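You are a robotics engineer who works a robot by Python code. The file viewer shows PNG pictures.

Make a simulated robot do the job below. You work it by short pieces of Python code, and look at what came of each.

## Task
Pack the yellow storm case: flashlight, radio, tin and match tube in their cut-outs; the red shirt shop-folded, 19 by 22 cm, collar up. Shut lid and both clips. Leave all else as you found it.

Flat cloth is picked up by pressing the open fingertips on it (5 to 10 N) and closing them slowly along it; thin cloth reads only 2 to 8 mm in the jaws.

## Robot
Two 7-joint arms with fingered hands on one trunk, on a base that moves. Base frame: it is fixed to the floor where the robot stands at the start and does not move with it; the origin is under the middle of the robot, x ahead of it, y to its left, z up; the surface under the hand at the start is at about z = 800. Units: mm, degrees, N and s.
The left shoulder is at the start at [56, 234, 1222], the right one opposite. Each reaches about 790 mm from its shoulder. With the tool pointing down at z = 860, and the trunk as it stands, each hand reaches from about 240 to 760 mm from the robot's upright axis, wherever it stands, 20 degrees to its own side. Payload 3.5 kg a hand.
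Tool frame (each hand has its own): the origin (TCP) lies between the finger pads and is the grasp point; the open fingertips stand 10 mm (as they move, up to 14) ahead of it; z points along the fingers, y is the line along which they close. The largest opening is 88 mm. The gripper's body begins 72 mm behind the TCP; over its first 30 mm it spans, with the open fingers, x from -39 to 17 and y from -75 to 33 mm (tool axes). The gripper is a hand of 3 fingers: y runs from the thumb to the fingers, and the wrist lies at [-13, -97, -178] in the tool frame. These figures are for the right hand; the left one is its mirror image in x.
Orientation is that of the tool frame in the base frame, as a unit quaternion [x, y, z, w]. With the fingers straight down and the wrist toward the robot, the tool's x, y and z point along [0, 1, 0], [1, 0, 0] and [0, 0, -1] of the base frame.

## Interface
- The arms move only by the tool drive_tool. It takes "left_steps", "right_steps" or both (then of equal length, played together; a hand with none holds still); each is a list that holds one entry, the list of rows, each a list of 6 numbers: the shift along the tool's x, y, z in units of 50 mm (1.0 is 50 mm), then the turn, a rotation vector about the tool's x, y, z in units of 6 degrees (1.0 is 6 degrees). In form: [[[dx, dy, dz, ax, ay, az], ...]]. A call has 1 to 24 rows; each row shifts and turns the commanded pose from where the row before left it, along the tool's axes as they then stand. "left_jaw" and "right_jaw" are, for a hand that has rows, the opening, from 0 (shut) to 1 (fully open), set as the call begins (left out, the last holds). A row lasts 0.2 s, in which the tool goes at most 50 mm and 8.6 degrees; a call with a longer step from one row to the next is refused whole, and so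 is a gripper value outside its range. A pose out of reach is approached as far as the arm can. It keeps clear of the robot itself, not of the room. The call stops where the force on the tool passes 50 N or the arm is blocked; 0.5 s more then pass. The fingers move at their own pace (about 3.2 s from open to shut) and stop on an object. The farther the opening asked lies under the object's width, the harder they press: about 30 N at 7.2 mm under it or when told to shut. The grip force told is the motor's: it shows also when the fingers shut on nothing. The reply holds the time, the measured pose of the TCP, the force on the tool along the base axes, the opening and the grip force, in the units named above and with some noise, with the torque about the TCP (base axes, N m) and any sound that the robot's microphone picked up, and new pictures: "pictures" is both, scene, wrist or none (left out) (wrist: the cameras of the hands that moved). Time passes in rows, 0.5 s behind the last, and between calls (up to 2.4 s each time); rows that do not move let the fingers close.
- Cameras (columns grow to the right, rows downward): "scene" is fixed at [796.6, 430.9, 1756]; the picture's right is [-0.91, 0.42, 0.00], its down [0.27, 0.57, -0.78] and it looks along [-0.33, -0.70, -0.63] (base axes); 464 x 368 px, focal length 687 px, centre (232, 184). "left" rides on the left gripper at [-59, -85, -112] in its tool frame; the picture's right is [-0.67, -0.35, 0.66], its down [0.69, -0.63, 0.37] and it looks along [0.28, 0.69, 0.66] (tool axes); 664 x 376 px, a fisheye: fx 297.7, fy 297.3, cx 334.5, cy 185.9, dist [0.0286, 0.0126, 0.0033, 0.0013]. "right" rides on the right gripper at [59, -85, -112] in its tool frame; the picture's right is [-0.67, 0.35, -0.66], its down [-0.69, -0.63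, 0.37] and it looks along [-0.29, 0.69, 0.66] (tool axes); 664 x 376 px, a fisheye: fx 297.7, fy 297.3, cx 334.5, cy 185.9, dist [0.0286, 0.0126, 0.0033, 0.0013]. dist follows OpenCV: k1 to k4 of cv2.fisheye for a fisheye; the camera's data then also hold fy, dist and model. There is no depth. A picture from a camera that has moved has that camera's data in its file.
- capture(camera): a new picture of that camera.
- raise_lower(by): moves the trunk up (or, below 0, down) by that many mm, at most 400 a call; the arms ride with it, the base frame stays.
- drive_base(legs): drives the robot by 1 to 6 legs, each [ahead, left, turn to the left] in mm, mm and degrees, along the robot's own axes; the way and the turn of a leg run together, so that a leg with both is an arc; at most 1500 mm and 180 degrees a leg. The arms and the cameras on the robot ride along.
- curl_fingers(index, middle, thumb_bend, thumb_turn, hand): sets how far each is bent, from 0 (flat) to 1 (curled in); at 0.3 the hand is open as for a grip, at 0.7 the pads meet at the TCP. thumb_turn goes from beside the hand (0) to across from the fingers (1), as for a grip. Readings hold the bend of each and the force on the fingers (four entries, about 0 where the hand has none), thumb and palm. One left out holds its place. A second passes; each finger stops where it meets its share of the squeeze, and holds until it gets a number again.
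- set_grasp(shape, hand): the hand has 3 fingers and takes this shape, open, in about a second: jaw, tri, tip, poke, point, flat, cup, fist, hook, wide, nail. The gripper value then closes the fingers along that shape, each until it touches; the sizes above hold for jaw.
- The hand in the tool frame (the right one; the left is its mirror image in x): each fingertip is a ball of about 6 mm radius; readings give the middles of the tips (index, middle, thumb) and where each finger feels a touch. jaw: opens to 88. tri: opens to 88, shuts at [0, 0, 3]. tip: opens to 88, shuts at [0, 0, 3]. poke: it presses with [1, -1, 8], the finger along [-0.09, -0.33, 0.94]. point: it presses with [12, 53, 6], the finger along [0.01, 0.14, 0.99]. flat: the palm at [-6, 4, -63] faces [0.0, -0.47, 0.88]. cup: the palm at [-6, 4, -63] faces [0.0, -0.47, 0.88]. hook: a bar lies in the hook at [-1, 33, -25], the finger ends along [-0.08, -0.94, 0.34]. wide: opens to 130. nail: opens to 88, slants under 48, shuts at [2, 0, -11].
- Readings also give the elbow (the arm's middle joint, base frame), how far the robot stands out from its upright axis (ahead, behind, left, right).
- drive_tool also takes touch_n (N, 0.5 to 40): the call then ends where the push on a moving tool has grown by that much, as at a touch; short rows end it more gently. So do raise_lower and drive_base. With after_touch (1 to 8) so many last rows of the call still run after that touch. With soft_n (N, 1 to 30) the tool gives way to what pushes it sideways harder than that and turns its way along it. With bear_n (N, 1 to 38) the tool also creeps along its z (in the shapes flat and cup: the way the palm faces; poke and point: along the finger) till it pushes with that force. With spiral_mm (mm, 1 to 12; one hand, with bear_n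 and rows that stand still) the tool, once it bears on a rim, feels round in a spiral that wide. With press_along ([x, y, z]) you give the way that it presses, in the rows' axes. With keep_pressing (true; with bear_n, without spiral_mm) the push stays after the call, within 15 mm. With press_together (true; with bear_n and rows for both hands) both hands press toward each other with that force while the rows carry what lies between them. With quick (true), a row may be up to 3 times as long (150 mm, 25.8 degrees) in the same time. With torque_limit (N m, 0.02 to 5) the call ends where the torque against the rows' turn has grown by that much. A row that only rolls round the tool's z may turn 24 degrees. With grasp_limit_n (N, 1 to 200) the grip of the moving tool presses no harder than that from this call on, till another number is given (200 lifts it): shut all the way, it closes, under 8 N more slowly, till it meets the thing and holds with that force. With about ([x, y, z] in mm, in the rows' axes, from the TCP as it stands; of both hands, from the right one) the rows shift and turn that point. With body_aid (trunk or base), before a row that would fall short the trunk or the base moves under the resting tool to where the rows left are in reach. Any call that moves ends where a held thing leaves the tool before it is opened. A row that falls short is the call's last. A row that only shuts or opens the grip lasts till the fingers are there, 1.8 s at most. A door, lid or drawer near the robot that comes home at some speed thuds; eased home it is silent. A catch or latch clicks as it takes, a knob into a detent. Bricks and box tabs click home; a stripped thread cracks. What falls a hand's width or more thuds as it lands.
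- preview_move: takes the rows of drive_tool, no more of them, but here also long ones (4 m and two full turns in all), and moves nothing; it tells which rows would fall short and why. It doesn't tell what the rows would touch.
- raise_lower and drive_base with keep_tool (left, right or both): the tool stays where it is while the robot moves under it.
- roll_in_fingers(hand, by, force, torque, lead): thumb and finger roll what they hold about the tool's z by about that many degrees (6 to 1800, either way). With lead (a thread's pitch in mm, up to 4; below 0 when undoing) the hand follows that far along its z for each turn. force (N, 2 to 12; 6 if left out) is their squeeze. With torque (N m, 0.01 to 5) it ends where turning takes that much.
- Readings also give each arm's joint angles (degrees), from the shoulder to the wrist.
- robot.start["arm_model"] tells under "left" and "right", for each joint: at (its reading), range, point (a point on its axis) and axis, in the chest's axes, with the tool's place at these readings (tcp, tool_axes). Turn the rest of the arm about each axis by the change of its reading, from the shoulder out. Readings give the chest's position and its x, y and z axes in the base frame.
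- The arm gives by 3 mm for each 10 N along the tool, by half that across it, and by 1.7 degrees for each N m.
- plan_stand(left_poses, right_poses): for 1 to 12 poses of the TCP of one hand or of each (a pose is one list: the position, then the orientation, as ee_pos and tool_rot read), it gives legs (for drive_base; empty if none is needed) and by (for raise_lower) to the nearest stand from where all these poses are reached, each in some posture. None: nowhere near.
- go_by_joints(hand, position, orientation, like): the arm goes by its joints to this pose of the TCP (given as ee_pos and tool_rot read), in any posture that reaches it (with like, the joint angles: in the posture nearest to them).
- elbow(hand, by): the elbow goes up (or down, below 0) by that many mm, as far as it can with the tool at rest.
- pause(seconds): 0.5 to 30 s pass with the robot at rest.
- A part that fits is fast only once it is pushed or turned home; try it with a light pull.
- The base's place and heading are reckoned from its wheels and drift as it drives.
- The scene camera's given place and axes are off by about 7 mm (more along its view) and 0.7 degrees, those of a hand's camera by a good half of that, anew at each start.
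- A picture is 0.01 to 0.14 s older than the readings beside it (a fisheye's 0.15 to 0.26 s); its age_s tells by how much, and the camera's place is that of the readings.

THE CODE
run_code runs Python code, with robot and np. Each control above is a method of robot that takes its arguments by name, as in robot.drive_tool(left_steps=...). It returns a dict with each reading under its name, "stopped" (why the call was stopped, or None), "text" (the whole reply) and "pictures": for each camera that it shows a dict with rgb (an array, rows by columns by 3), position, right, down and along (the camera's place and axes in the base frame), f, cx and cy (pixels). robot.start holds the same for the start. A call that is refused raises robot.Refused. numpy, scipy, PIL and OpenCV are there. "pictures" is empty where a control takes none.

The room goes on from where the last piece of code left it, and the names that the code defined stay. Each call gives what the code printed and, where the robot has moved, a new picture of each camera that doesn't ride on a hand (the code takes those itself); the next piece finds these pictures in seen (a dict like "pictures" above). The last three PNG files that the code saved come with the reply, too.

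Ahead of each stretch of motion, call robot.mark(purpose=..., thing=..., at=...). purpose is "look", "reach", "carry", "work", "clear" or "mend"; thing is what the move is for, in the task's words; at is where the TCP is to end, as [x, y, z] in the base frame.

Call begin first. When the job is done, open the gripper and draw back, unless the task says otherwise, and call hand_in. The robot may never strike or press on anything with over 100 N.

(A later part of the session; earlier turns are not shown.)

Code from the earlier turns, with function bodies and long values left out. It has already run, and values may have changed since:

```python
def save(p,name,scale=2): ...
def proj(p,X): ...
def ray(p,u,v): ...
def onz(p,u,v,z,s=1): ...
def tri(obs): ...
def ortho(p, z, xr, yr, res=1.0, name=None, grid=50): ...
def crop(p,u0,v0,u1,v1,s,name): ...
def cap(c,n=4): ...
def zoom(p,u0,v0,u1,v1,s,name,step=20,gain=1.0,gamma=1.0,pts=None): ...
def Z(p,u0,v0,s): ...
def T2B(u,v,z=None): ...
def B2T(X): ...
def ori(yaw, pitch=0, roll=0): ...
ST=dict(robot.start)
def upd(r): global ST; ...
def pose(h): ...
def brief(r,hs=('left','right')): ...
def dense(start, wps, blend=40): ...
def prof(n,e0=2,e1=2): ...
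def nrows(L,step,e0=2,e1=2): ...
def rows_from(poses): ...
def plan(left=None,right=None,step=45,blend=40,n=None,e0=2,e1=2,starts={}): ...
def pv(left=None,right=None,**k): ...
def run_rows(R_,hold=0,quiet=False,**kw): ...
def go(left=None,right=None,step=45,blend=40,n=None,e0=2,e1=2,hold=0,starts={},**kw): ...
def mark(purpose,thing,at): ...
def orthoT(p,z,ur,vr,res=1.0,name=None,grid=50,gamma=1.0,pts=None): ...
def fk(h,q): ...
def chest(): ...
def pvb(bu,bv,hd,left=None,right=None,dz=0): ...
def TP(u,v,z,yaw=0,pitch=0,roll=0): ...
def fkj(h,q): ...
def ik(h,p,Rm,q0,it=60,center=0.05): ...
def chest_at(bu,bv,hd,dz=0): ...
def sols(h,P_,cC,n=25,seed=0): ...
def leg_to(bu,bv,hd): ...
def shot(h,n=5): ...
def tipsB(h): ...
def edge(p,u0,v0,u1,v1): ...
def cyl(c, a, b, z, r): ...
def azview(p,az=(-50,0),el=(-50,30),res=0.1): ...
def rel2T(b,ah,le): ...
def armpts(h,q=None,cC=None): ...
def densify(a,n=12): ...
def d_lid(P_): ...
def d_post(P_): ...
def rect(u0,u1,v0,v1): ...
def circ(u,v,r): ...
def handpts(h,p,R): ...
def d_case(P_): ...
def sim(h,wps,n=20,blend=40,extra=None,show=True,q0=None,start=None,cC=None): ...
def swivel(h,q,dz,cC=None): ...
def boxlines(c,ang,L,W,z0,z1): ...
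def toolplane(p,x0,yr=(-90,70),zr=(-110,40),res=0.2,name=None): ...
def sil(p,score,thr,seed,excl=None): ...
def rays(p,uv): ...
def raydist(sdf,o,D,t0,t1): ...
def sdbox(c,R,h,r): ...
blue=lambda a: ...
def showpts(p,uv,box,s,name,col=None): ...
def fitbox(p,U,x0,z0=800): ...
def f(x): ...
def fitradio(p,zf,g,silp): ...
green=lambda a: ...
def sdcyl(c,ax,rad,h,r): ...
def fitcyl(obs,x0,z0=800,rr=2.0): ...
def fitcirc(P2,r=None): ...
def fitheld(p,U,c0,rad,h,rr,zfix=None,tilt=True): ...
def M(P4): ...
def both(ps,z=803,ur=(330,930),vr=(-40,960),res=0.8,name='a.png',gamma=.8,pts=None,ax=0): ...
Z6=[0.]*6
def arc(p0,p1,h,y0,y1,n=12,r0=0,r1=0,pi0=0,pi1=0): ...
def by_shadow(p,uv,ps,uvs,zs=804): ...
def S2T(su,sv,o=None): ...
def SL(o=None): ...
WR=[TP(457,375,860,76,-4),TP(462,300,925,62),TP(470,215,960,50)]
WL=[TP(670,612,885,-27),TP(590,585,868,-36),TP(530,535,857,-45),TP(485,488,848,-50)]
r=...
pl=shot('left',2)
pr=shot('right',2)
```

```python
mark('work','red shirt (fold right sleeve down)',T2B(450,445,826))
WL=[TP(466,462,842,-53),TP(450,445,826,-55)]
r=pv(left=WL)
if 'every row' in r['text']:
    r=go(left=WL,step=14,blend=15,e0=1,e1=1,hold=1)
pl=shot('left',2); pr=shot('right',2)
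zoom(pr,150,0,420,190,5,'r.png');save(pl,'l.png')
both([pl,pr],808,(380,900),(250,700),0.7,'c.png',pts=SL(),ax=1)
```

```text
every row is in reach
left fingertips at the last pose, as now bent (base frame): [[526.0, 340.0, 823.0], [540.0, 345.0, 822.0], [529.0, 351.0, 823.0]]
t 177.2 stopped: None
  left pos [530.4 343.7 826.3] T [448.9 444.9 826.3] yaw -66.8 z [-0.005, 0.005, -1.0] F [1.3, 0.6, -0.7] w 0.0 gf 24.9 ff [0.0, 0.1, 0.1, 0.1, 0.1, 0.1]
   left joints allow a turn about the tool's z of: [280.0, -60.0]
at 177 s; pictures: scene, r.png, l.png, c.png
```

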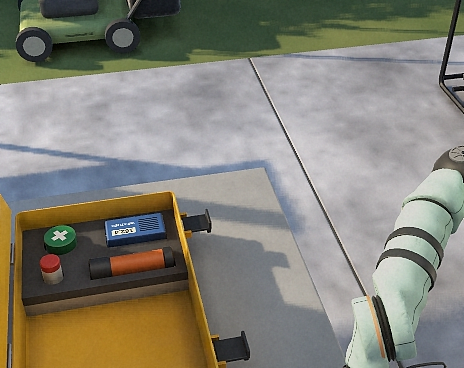

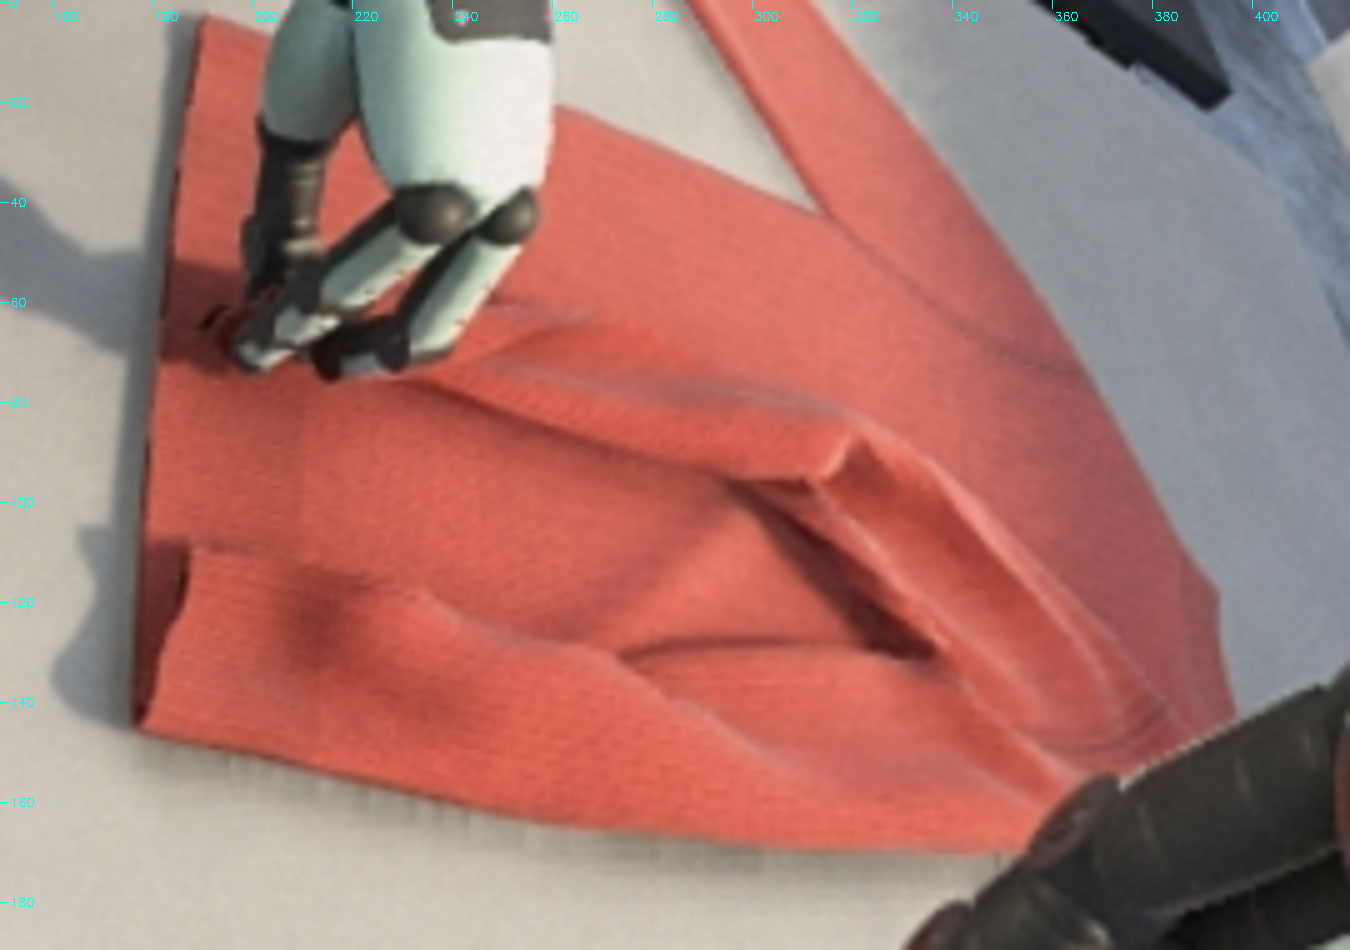

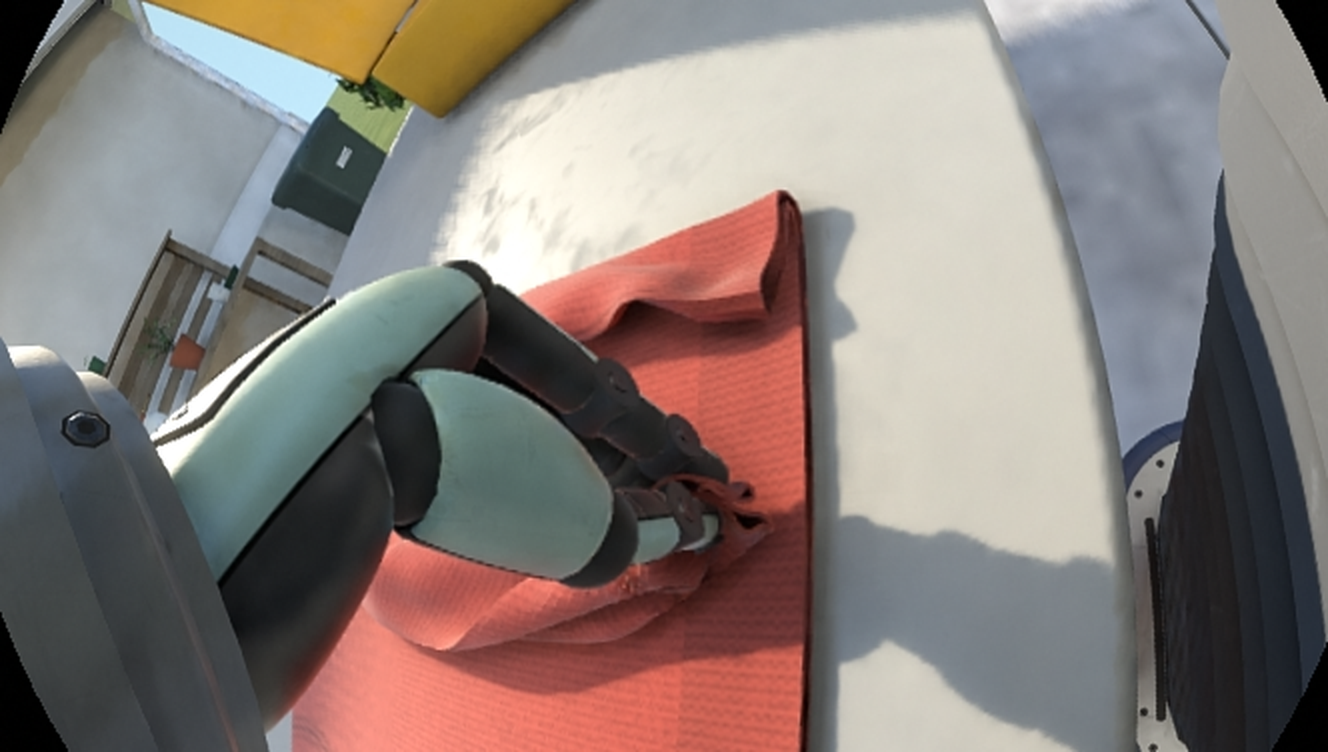

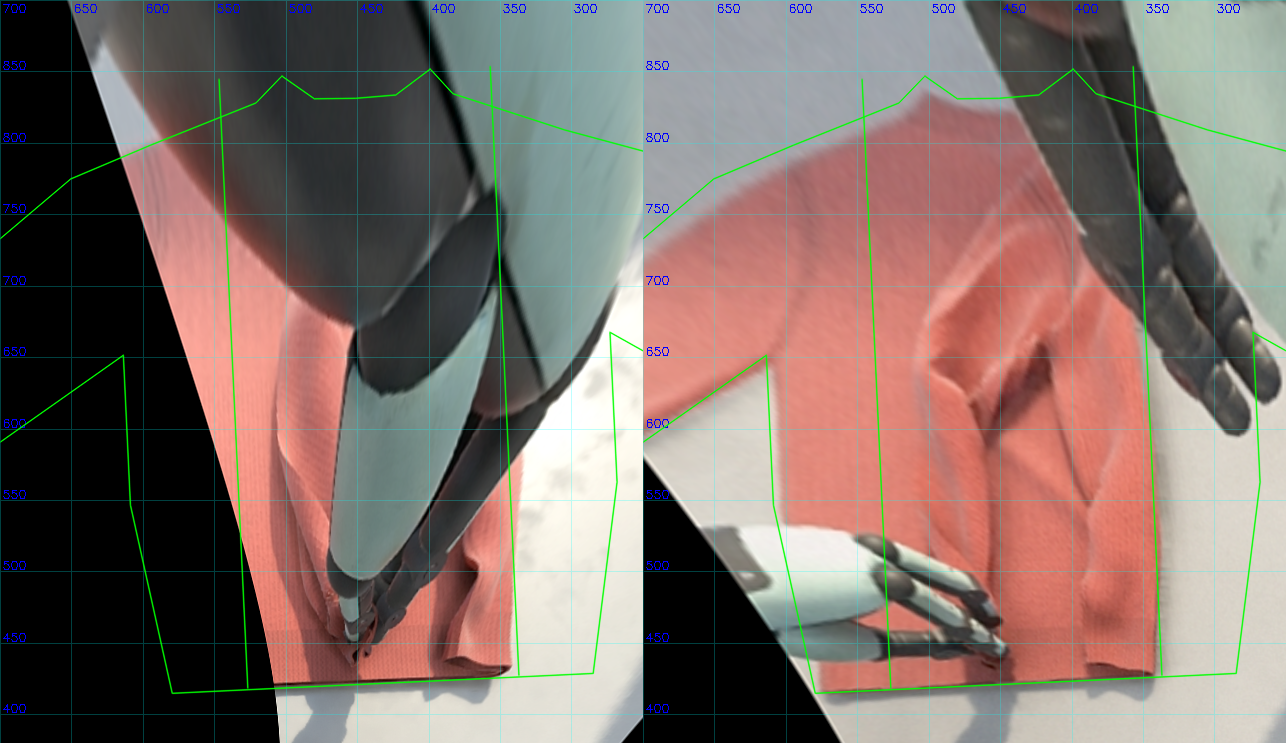

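```python
mark('clear','red shirt (right cuff)',T2B(449,445,850))
r=go(left=[TP(449,445,828,-55)],n=4,e0=0,e1=0,left_jaw=0.5)
mark('reach','red shirt (left cuff)',T2B(520,840,885))
WL=[TP(450,450,880,-54),TP(480,640,935,-50),TP(520,840,885,-46)]
r=pv(left=WL)
if 'every row' in r['text']:
    r=go(left=WL,step=42,blend=40,e0=2,e1=2,hold=1)
pl=shot('left',3); pr=shot('right',2)
zoom(pr,150,0,420,190,5,'r.png');save(pl,'l.png')
both([pl,pr],803,(380,900),(250,950),0.8,'c.png',pts=SL(),ax=0)
```

```text
t 178.4 stopped: None
  left pos [530.4 343.6 827.7] T [448.9 444.8 827.7] yaw -66.8 z [0.004, 0.003, -1.0] F [0.6, 0.4, -1.8] w 44.0 gf 0.1 ff [0.0, 0.0, 0.0, 0.0, 0.1, 0.1]
   left joints allow a turn about the tool's z of: [280.0, -60.0]
every row is in reach
left fingertips at the last pose, as now bent (base frame): [[693.0, 689.0, 880.0], [705.0, 697.0, 881.0], [668.0, 740.0, 881.0]]
t 182.2 stopped: None
  left pos [682.9 715.6 883.5] T [522.1 840.1 883.5] yaw -58.1 z [0.001, -0.004, -1.0] F [-0.3, -0.6, -0.2] w 44.2 gf 0.1 ff [0.0, 0.0, 0.0, 0.0, 0.1, 0.0]
   left joints allow a turn about the tool's z of: [230.0, -170.0]
at 182 s; pictures: scene, r.png, l.png, c.png
```

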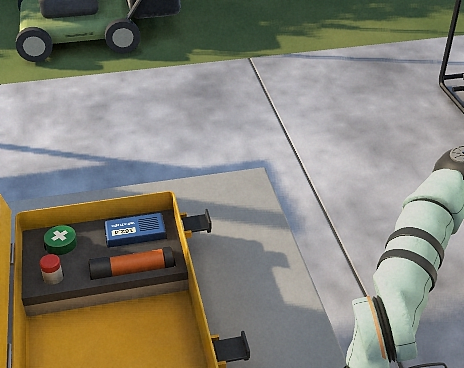

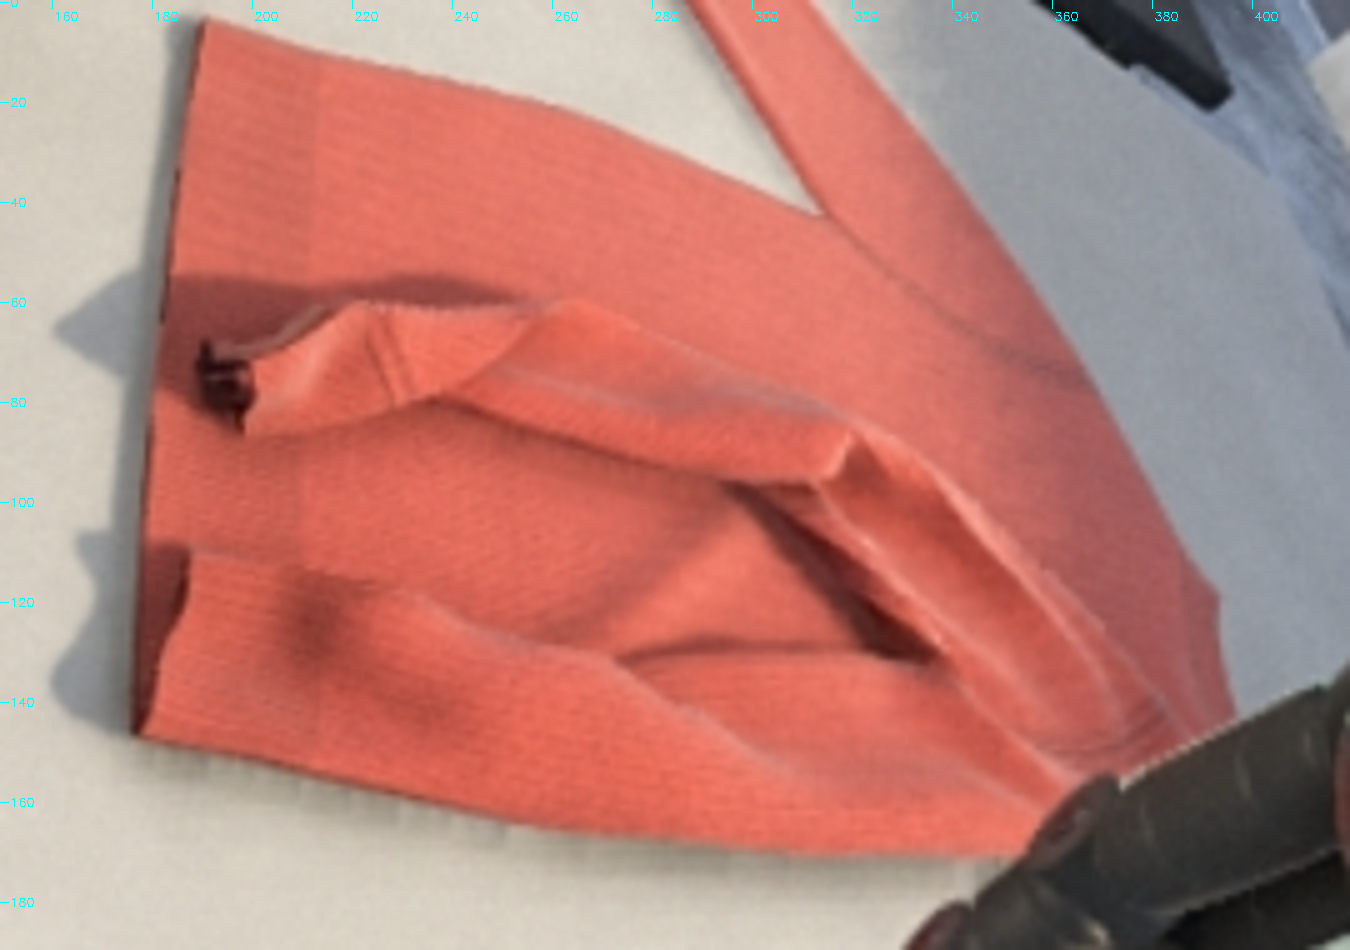

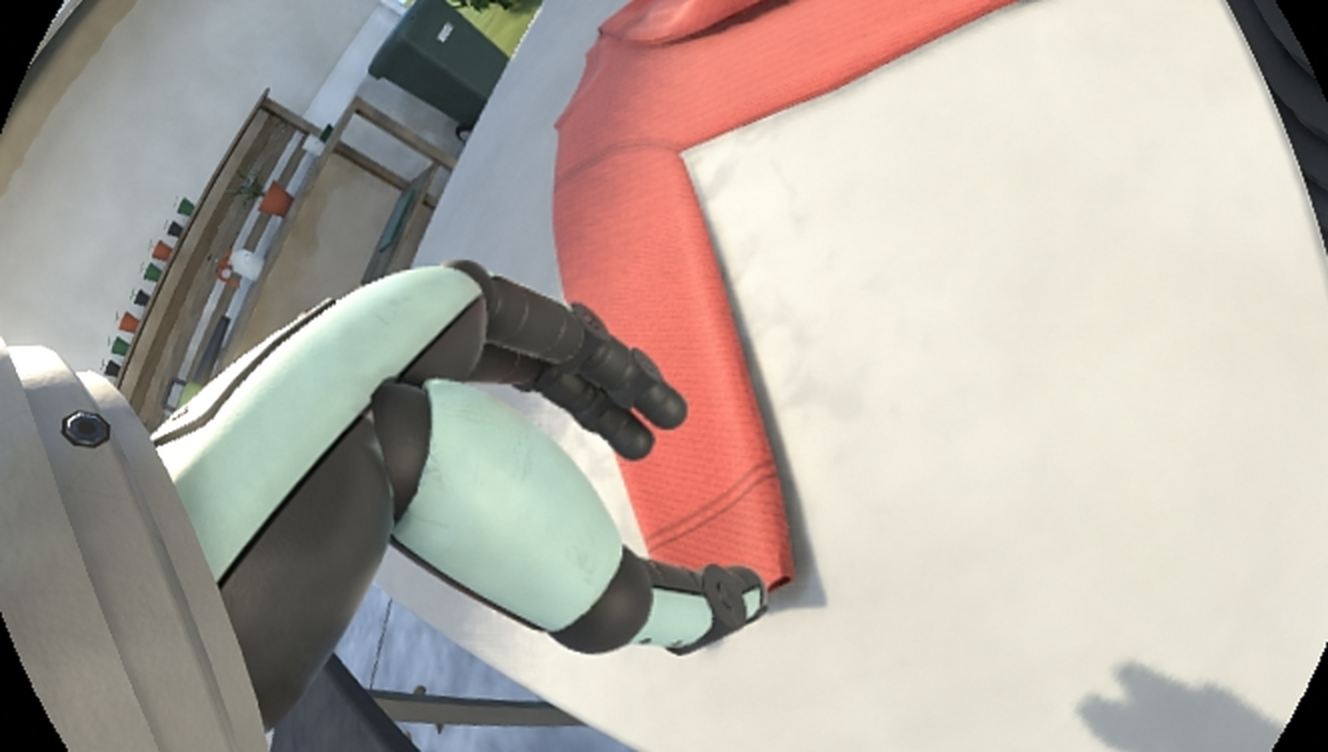

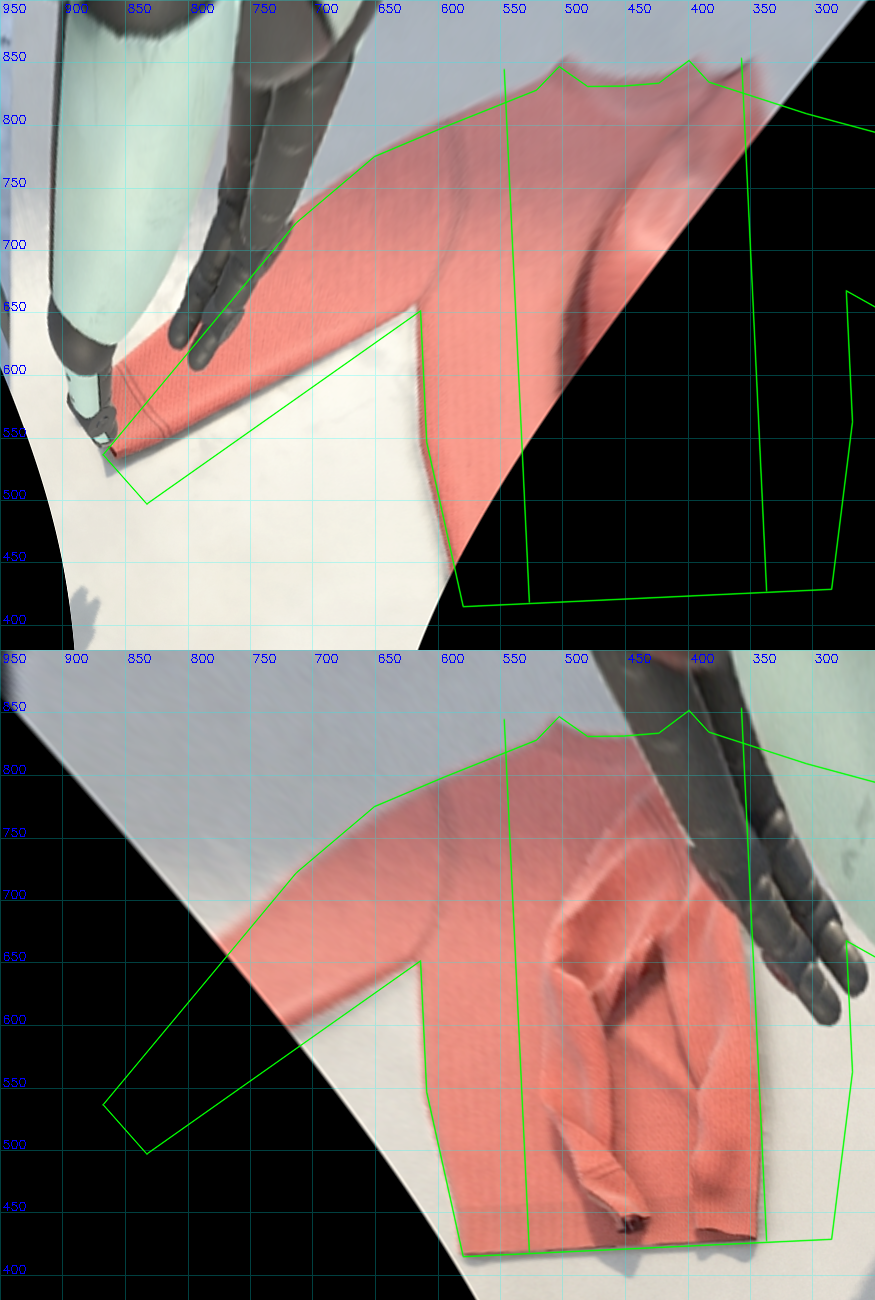

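```python
zoom(pl,280,200,440,340,7,'b.png',gamma=.8,pts=[[T2B(576,844,804)],[T2B(558,873,804)]])
mark('reach','red shirt (left cuff)',T2B(576,844,811))
r=go(left=[TP(566,843,850,-56),TP(576,843,820,-58)],step=25,blend=15,e0=1,e1=2)
r=go(left=[TP(576,843,807,-58)],step=3,e0=0,e1=0,touch_n=5)
pl=shot('left',2);zoom(pl,240,140,460,350,5,'a.png',gamma=.8)
```

```text
t 183.8 stopped: None
  left pos [735.8 707.1 819.9] T [575.7 842.6 819.9] yaw -69.7 z [0.0, 0.0, -1.0] F [0.5, -0.4, 0.7] w 44.2 gf 0.0 ff [0.0, 0.0, 0.1, 0.1, 0.0, 0.0]
   left joints allow a turn about the tool's z of: [200.0, -220.0]
t 185.4 stopped: stopped in row 5 (left hand): the force on the tool changed by as much as was asked; the commanded pose now lies on the row's line, as far along as the tool got
  left pos [736.4 707.3 811.6] T [576.2 842.9 811.6] yaw -69.7 z [0.002, 0.0, -1.0] F [0.0, -1.0, 2.2] w 44.0 gf 0.0 ff [0.1, 0.1, 0.1, 0.0, 0.0, 0.0]
   left joints allow a turn about the tool's z of: [200.0, -220.0] | stopped in row 5 (left hand): the force on the tool changed by as much as was asked; the commanded pose now lies on the row's line, as far along as the tool got
at 185 s; pictures: scene, b.png, a.png
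```

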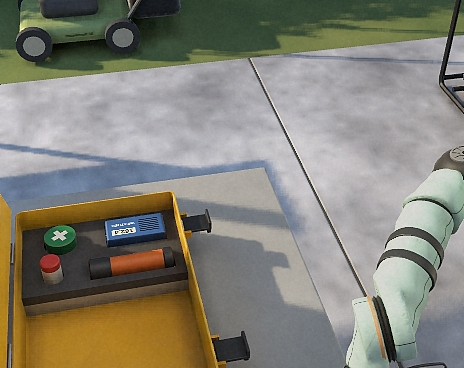

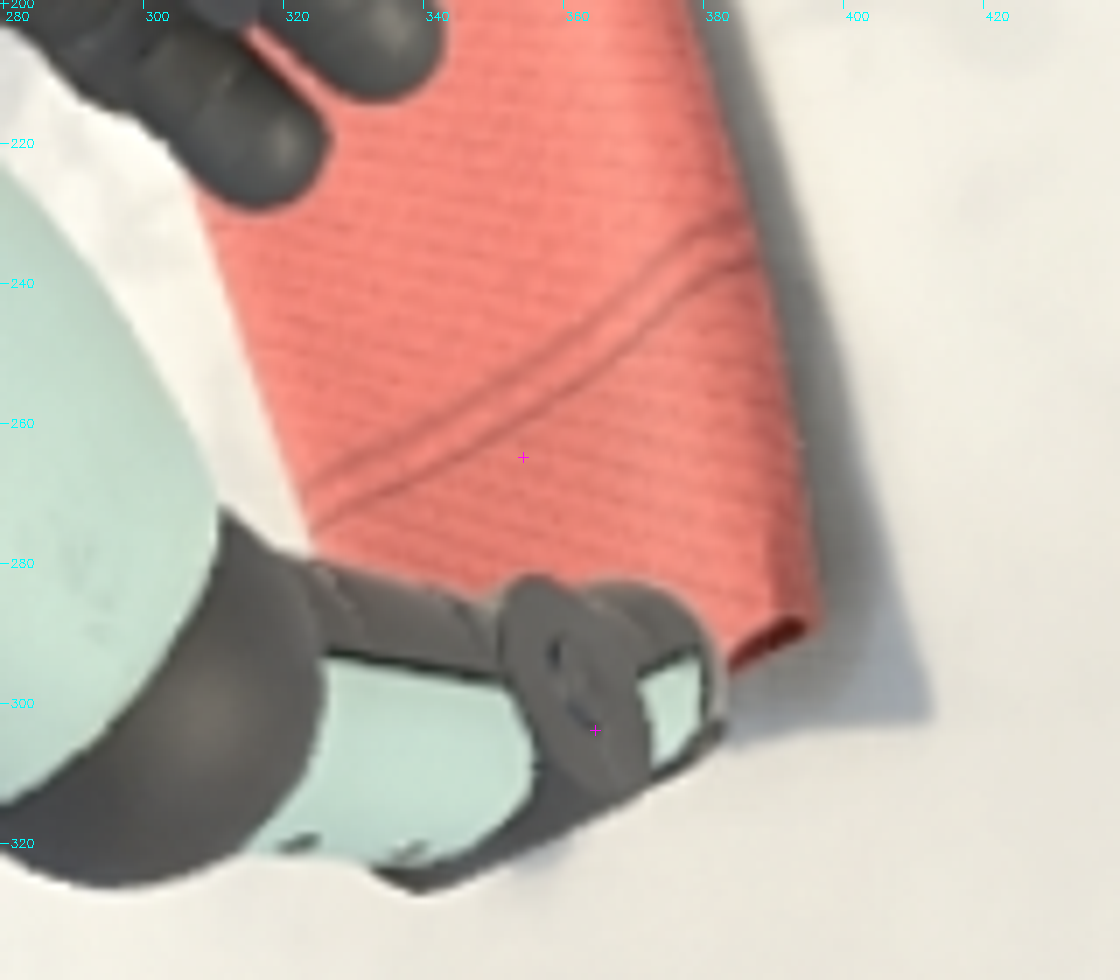

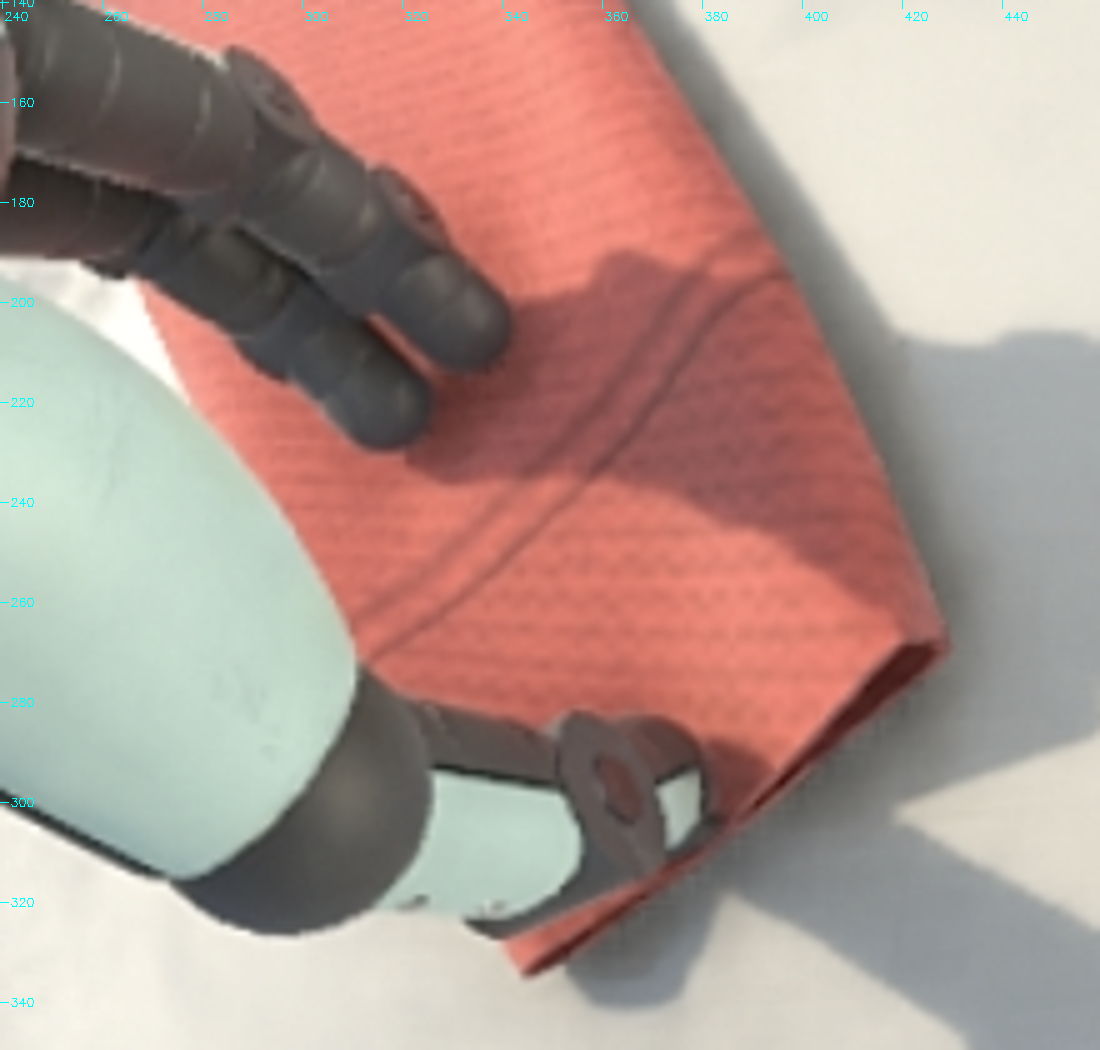

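```python
r=run_rows({'left':[Z6]*4},bear_n=8)
rows=[[0,2.6/50,0,0,0,0]]*8+[Z6]*3
r=run_rows({'left':rows},left_jaw=0,grasp_limit_n=25,bear_n=7)
pl=shot('left',2);zoom(pl,240,140,460,350,5,'a.png',gamma=.8)
print(ST['left_fingertips'])
```

```text
t 186.3 stopped: None
  left pos [736.2 707.2 811.1] T [576.  842.8 811.1] yaw -69.7 z [0.004, -0.001, -1.0] F [0.6, -0.2, 8.7] w 43.7 gf 0.0 ff [0.0, 0.0, 0.0, 0.0, 0.0, 0.0]
   left joints allow a turn about the tool's z of: [200.0, -220.0]
t 189.0 stopped: None
  left pos [742.8 687.7 811.4] T [586.5 825.1 811.4] yaw -69.6 z [0.001, 0.004, -1.0] F [-1.5, 0.8, 6.5] w 0.0 gf 24.8 ff [0.0, 0.0, 0.1, 0.0, 0.0, 0.1]
   left joints allow a turn about the tool's z of: [200.0, -220.0]
[[-5.5, 2.0, 2.9], [11.1, 0.6, 2.2], [-0.7, -9.9, 2.3]]
at 189 s; pictures: scene, a.png
```

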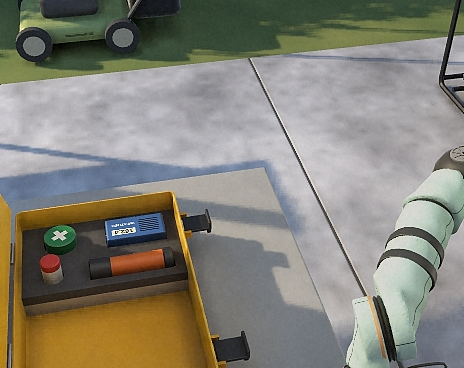

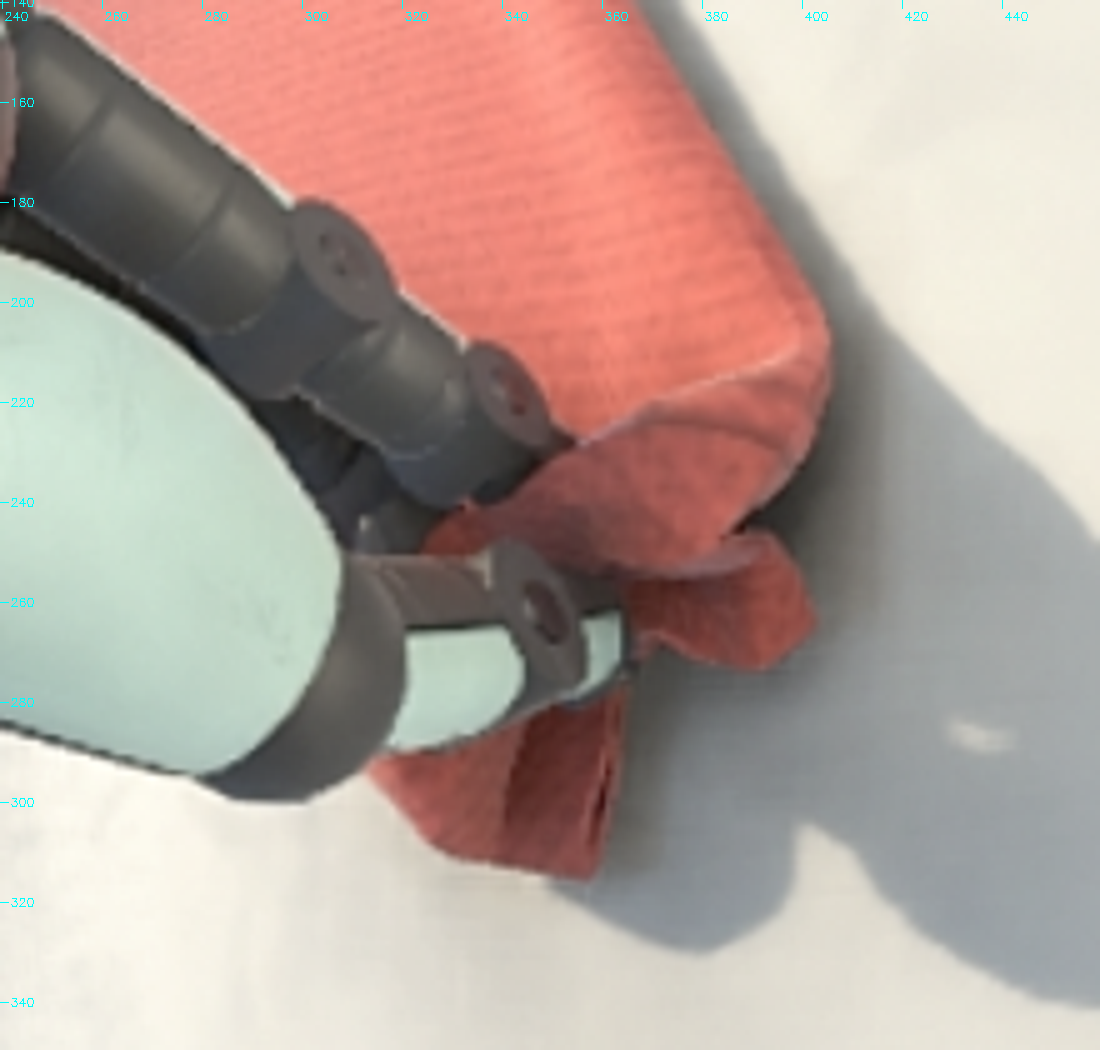

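```python
mark('work','red shirt (fold left side in)',T2B(620,385,915))
WL=[TP(593,810,862,-58),TP(602,740,930,-63),TP(610,600,955,-72),TP(616,480,942,-80),TP(620,385,915,-85)]
r=pv(left=WL)
if 'every row' in r['text']:
    r=go(left=WL,step=26,blend=35,e0=2,e1=2,hold=1)
pl=shot('left',2); pr=shot('right',2)
zoom(pr,150,0,420,190,5,'r.png');save(pl,'l.png')
both([pl,pr],803,(380,900),(250,700),0.7,'c.png',pts=SL(),ax=1)
```

```text
every row is in reach
left fingertips at the last pose, as now bent (base frame): [[678.0, 250.0, 912.0], [695.0, 250.0, 913.0], [686.0, 261.0, 912.0]]
t 194.4 stopped: None
  left pos [685.1 251.  915. ] T [619.3 385.8 915. ] yaw -97.0 z [-0.002, -0.006, -1.0] F [0.2, -0.5, -1.0] w 0.0 gf 24.9 ff [0.0, 0.0, 0.0, 0.0, 0.0, 0.0]
   left joints allow a turn about the tool's z of: [50.0, -110.0]
at 194 s; pictures: scene, r.png, l.png, c.png
```

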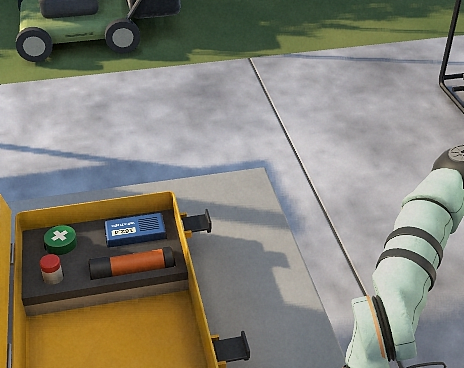

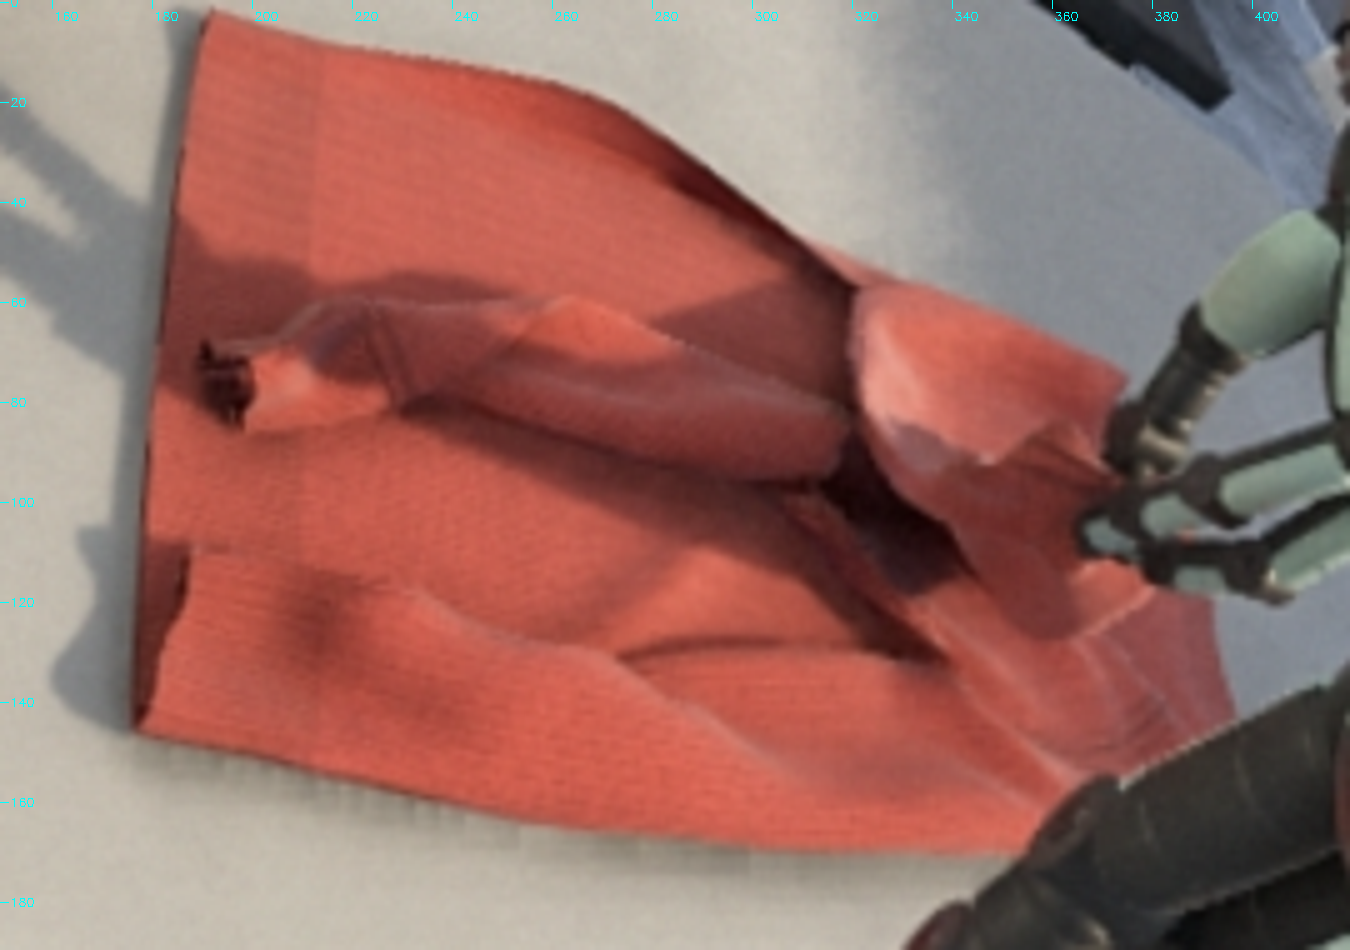

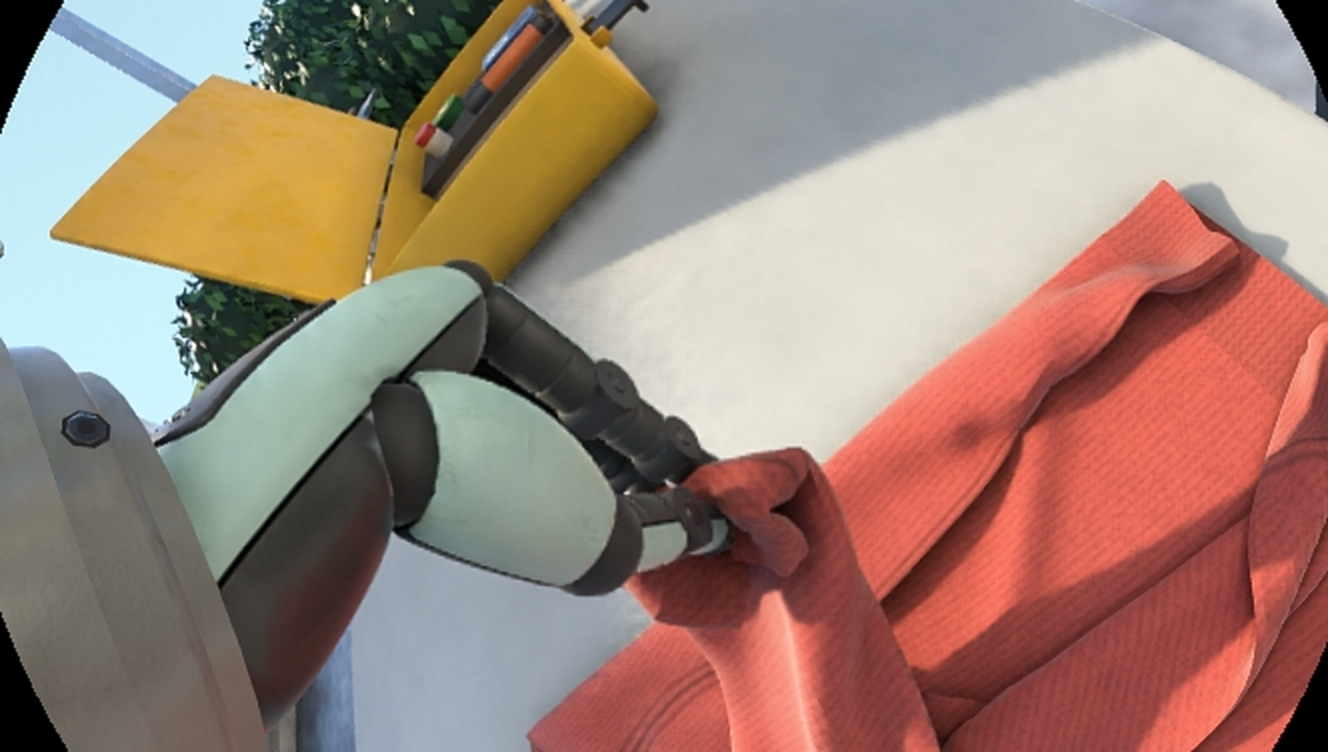

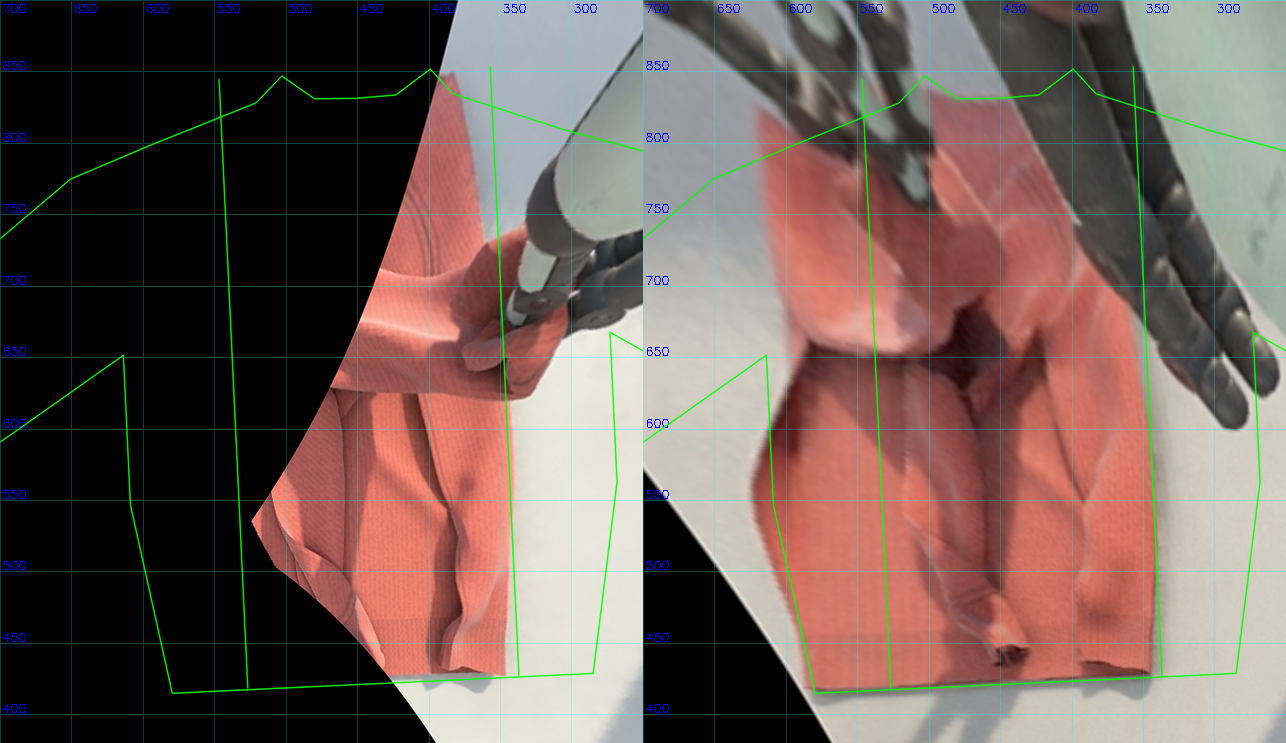

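```python
mark('work','red shirt (fold left side in)',T2B(615,303,900))
WL=[TP(615,303,900,-88)]
r=pv(left=WL)
if 'every row' in r['text']:
    r=go(left=WL,step=16,blend=35,e0=1,e1=2,hold=1)
pl=shot('left',2); pr=shot('right',3)
zoom(pr,150,0,420,190,5,'r.png');save(pl,'l.png')
both([pl,pr],812,(380,900),(250,700),0.7,'c.png',pts=SL(),ax=1)
```

```text
every row is in reach
left fingertips at the last pose, as now bent (base frame): [[657.0, 170.0, 896.0], [672.0, 170.0, 896.0], [665.0, 180.0, 896.0]]
t 196.3 stopped: None
  left pos [663.8 170.7 900.2] T [614.9 302.8 900.2] yaw -99.8 z [0.002, -0.002, -1.0] F [0.2, -0.7, -1.1] w 0.0 gf 24.5 ff [0.1, 0.0, 0.0, 0.0, 0.0, 0.1]
   left joints allow a turn about the tool's z of: [20.0, -90.0]
at 196 s; pictures: scene, r.png, l.png, c.png
```

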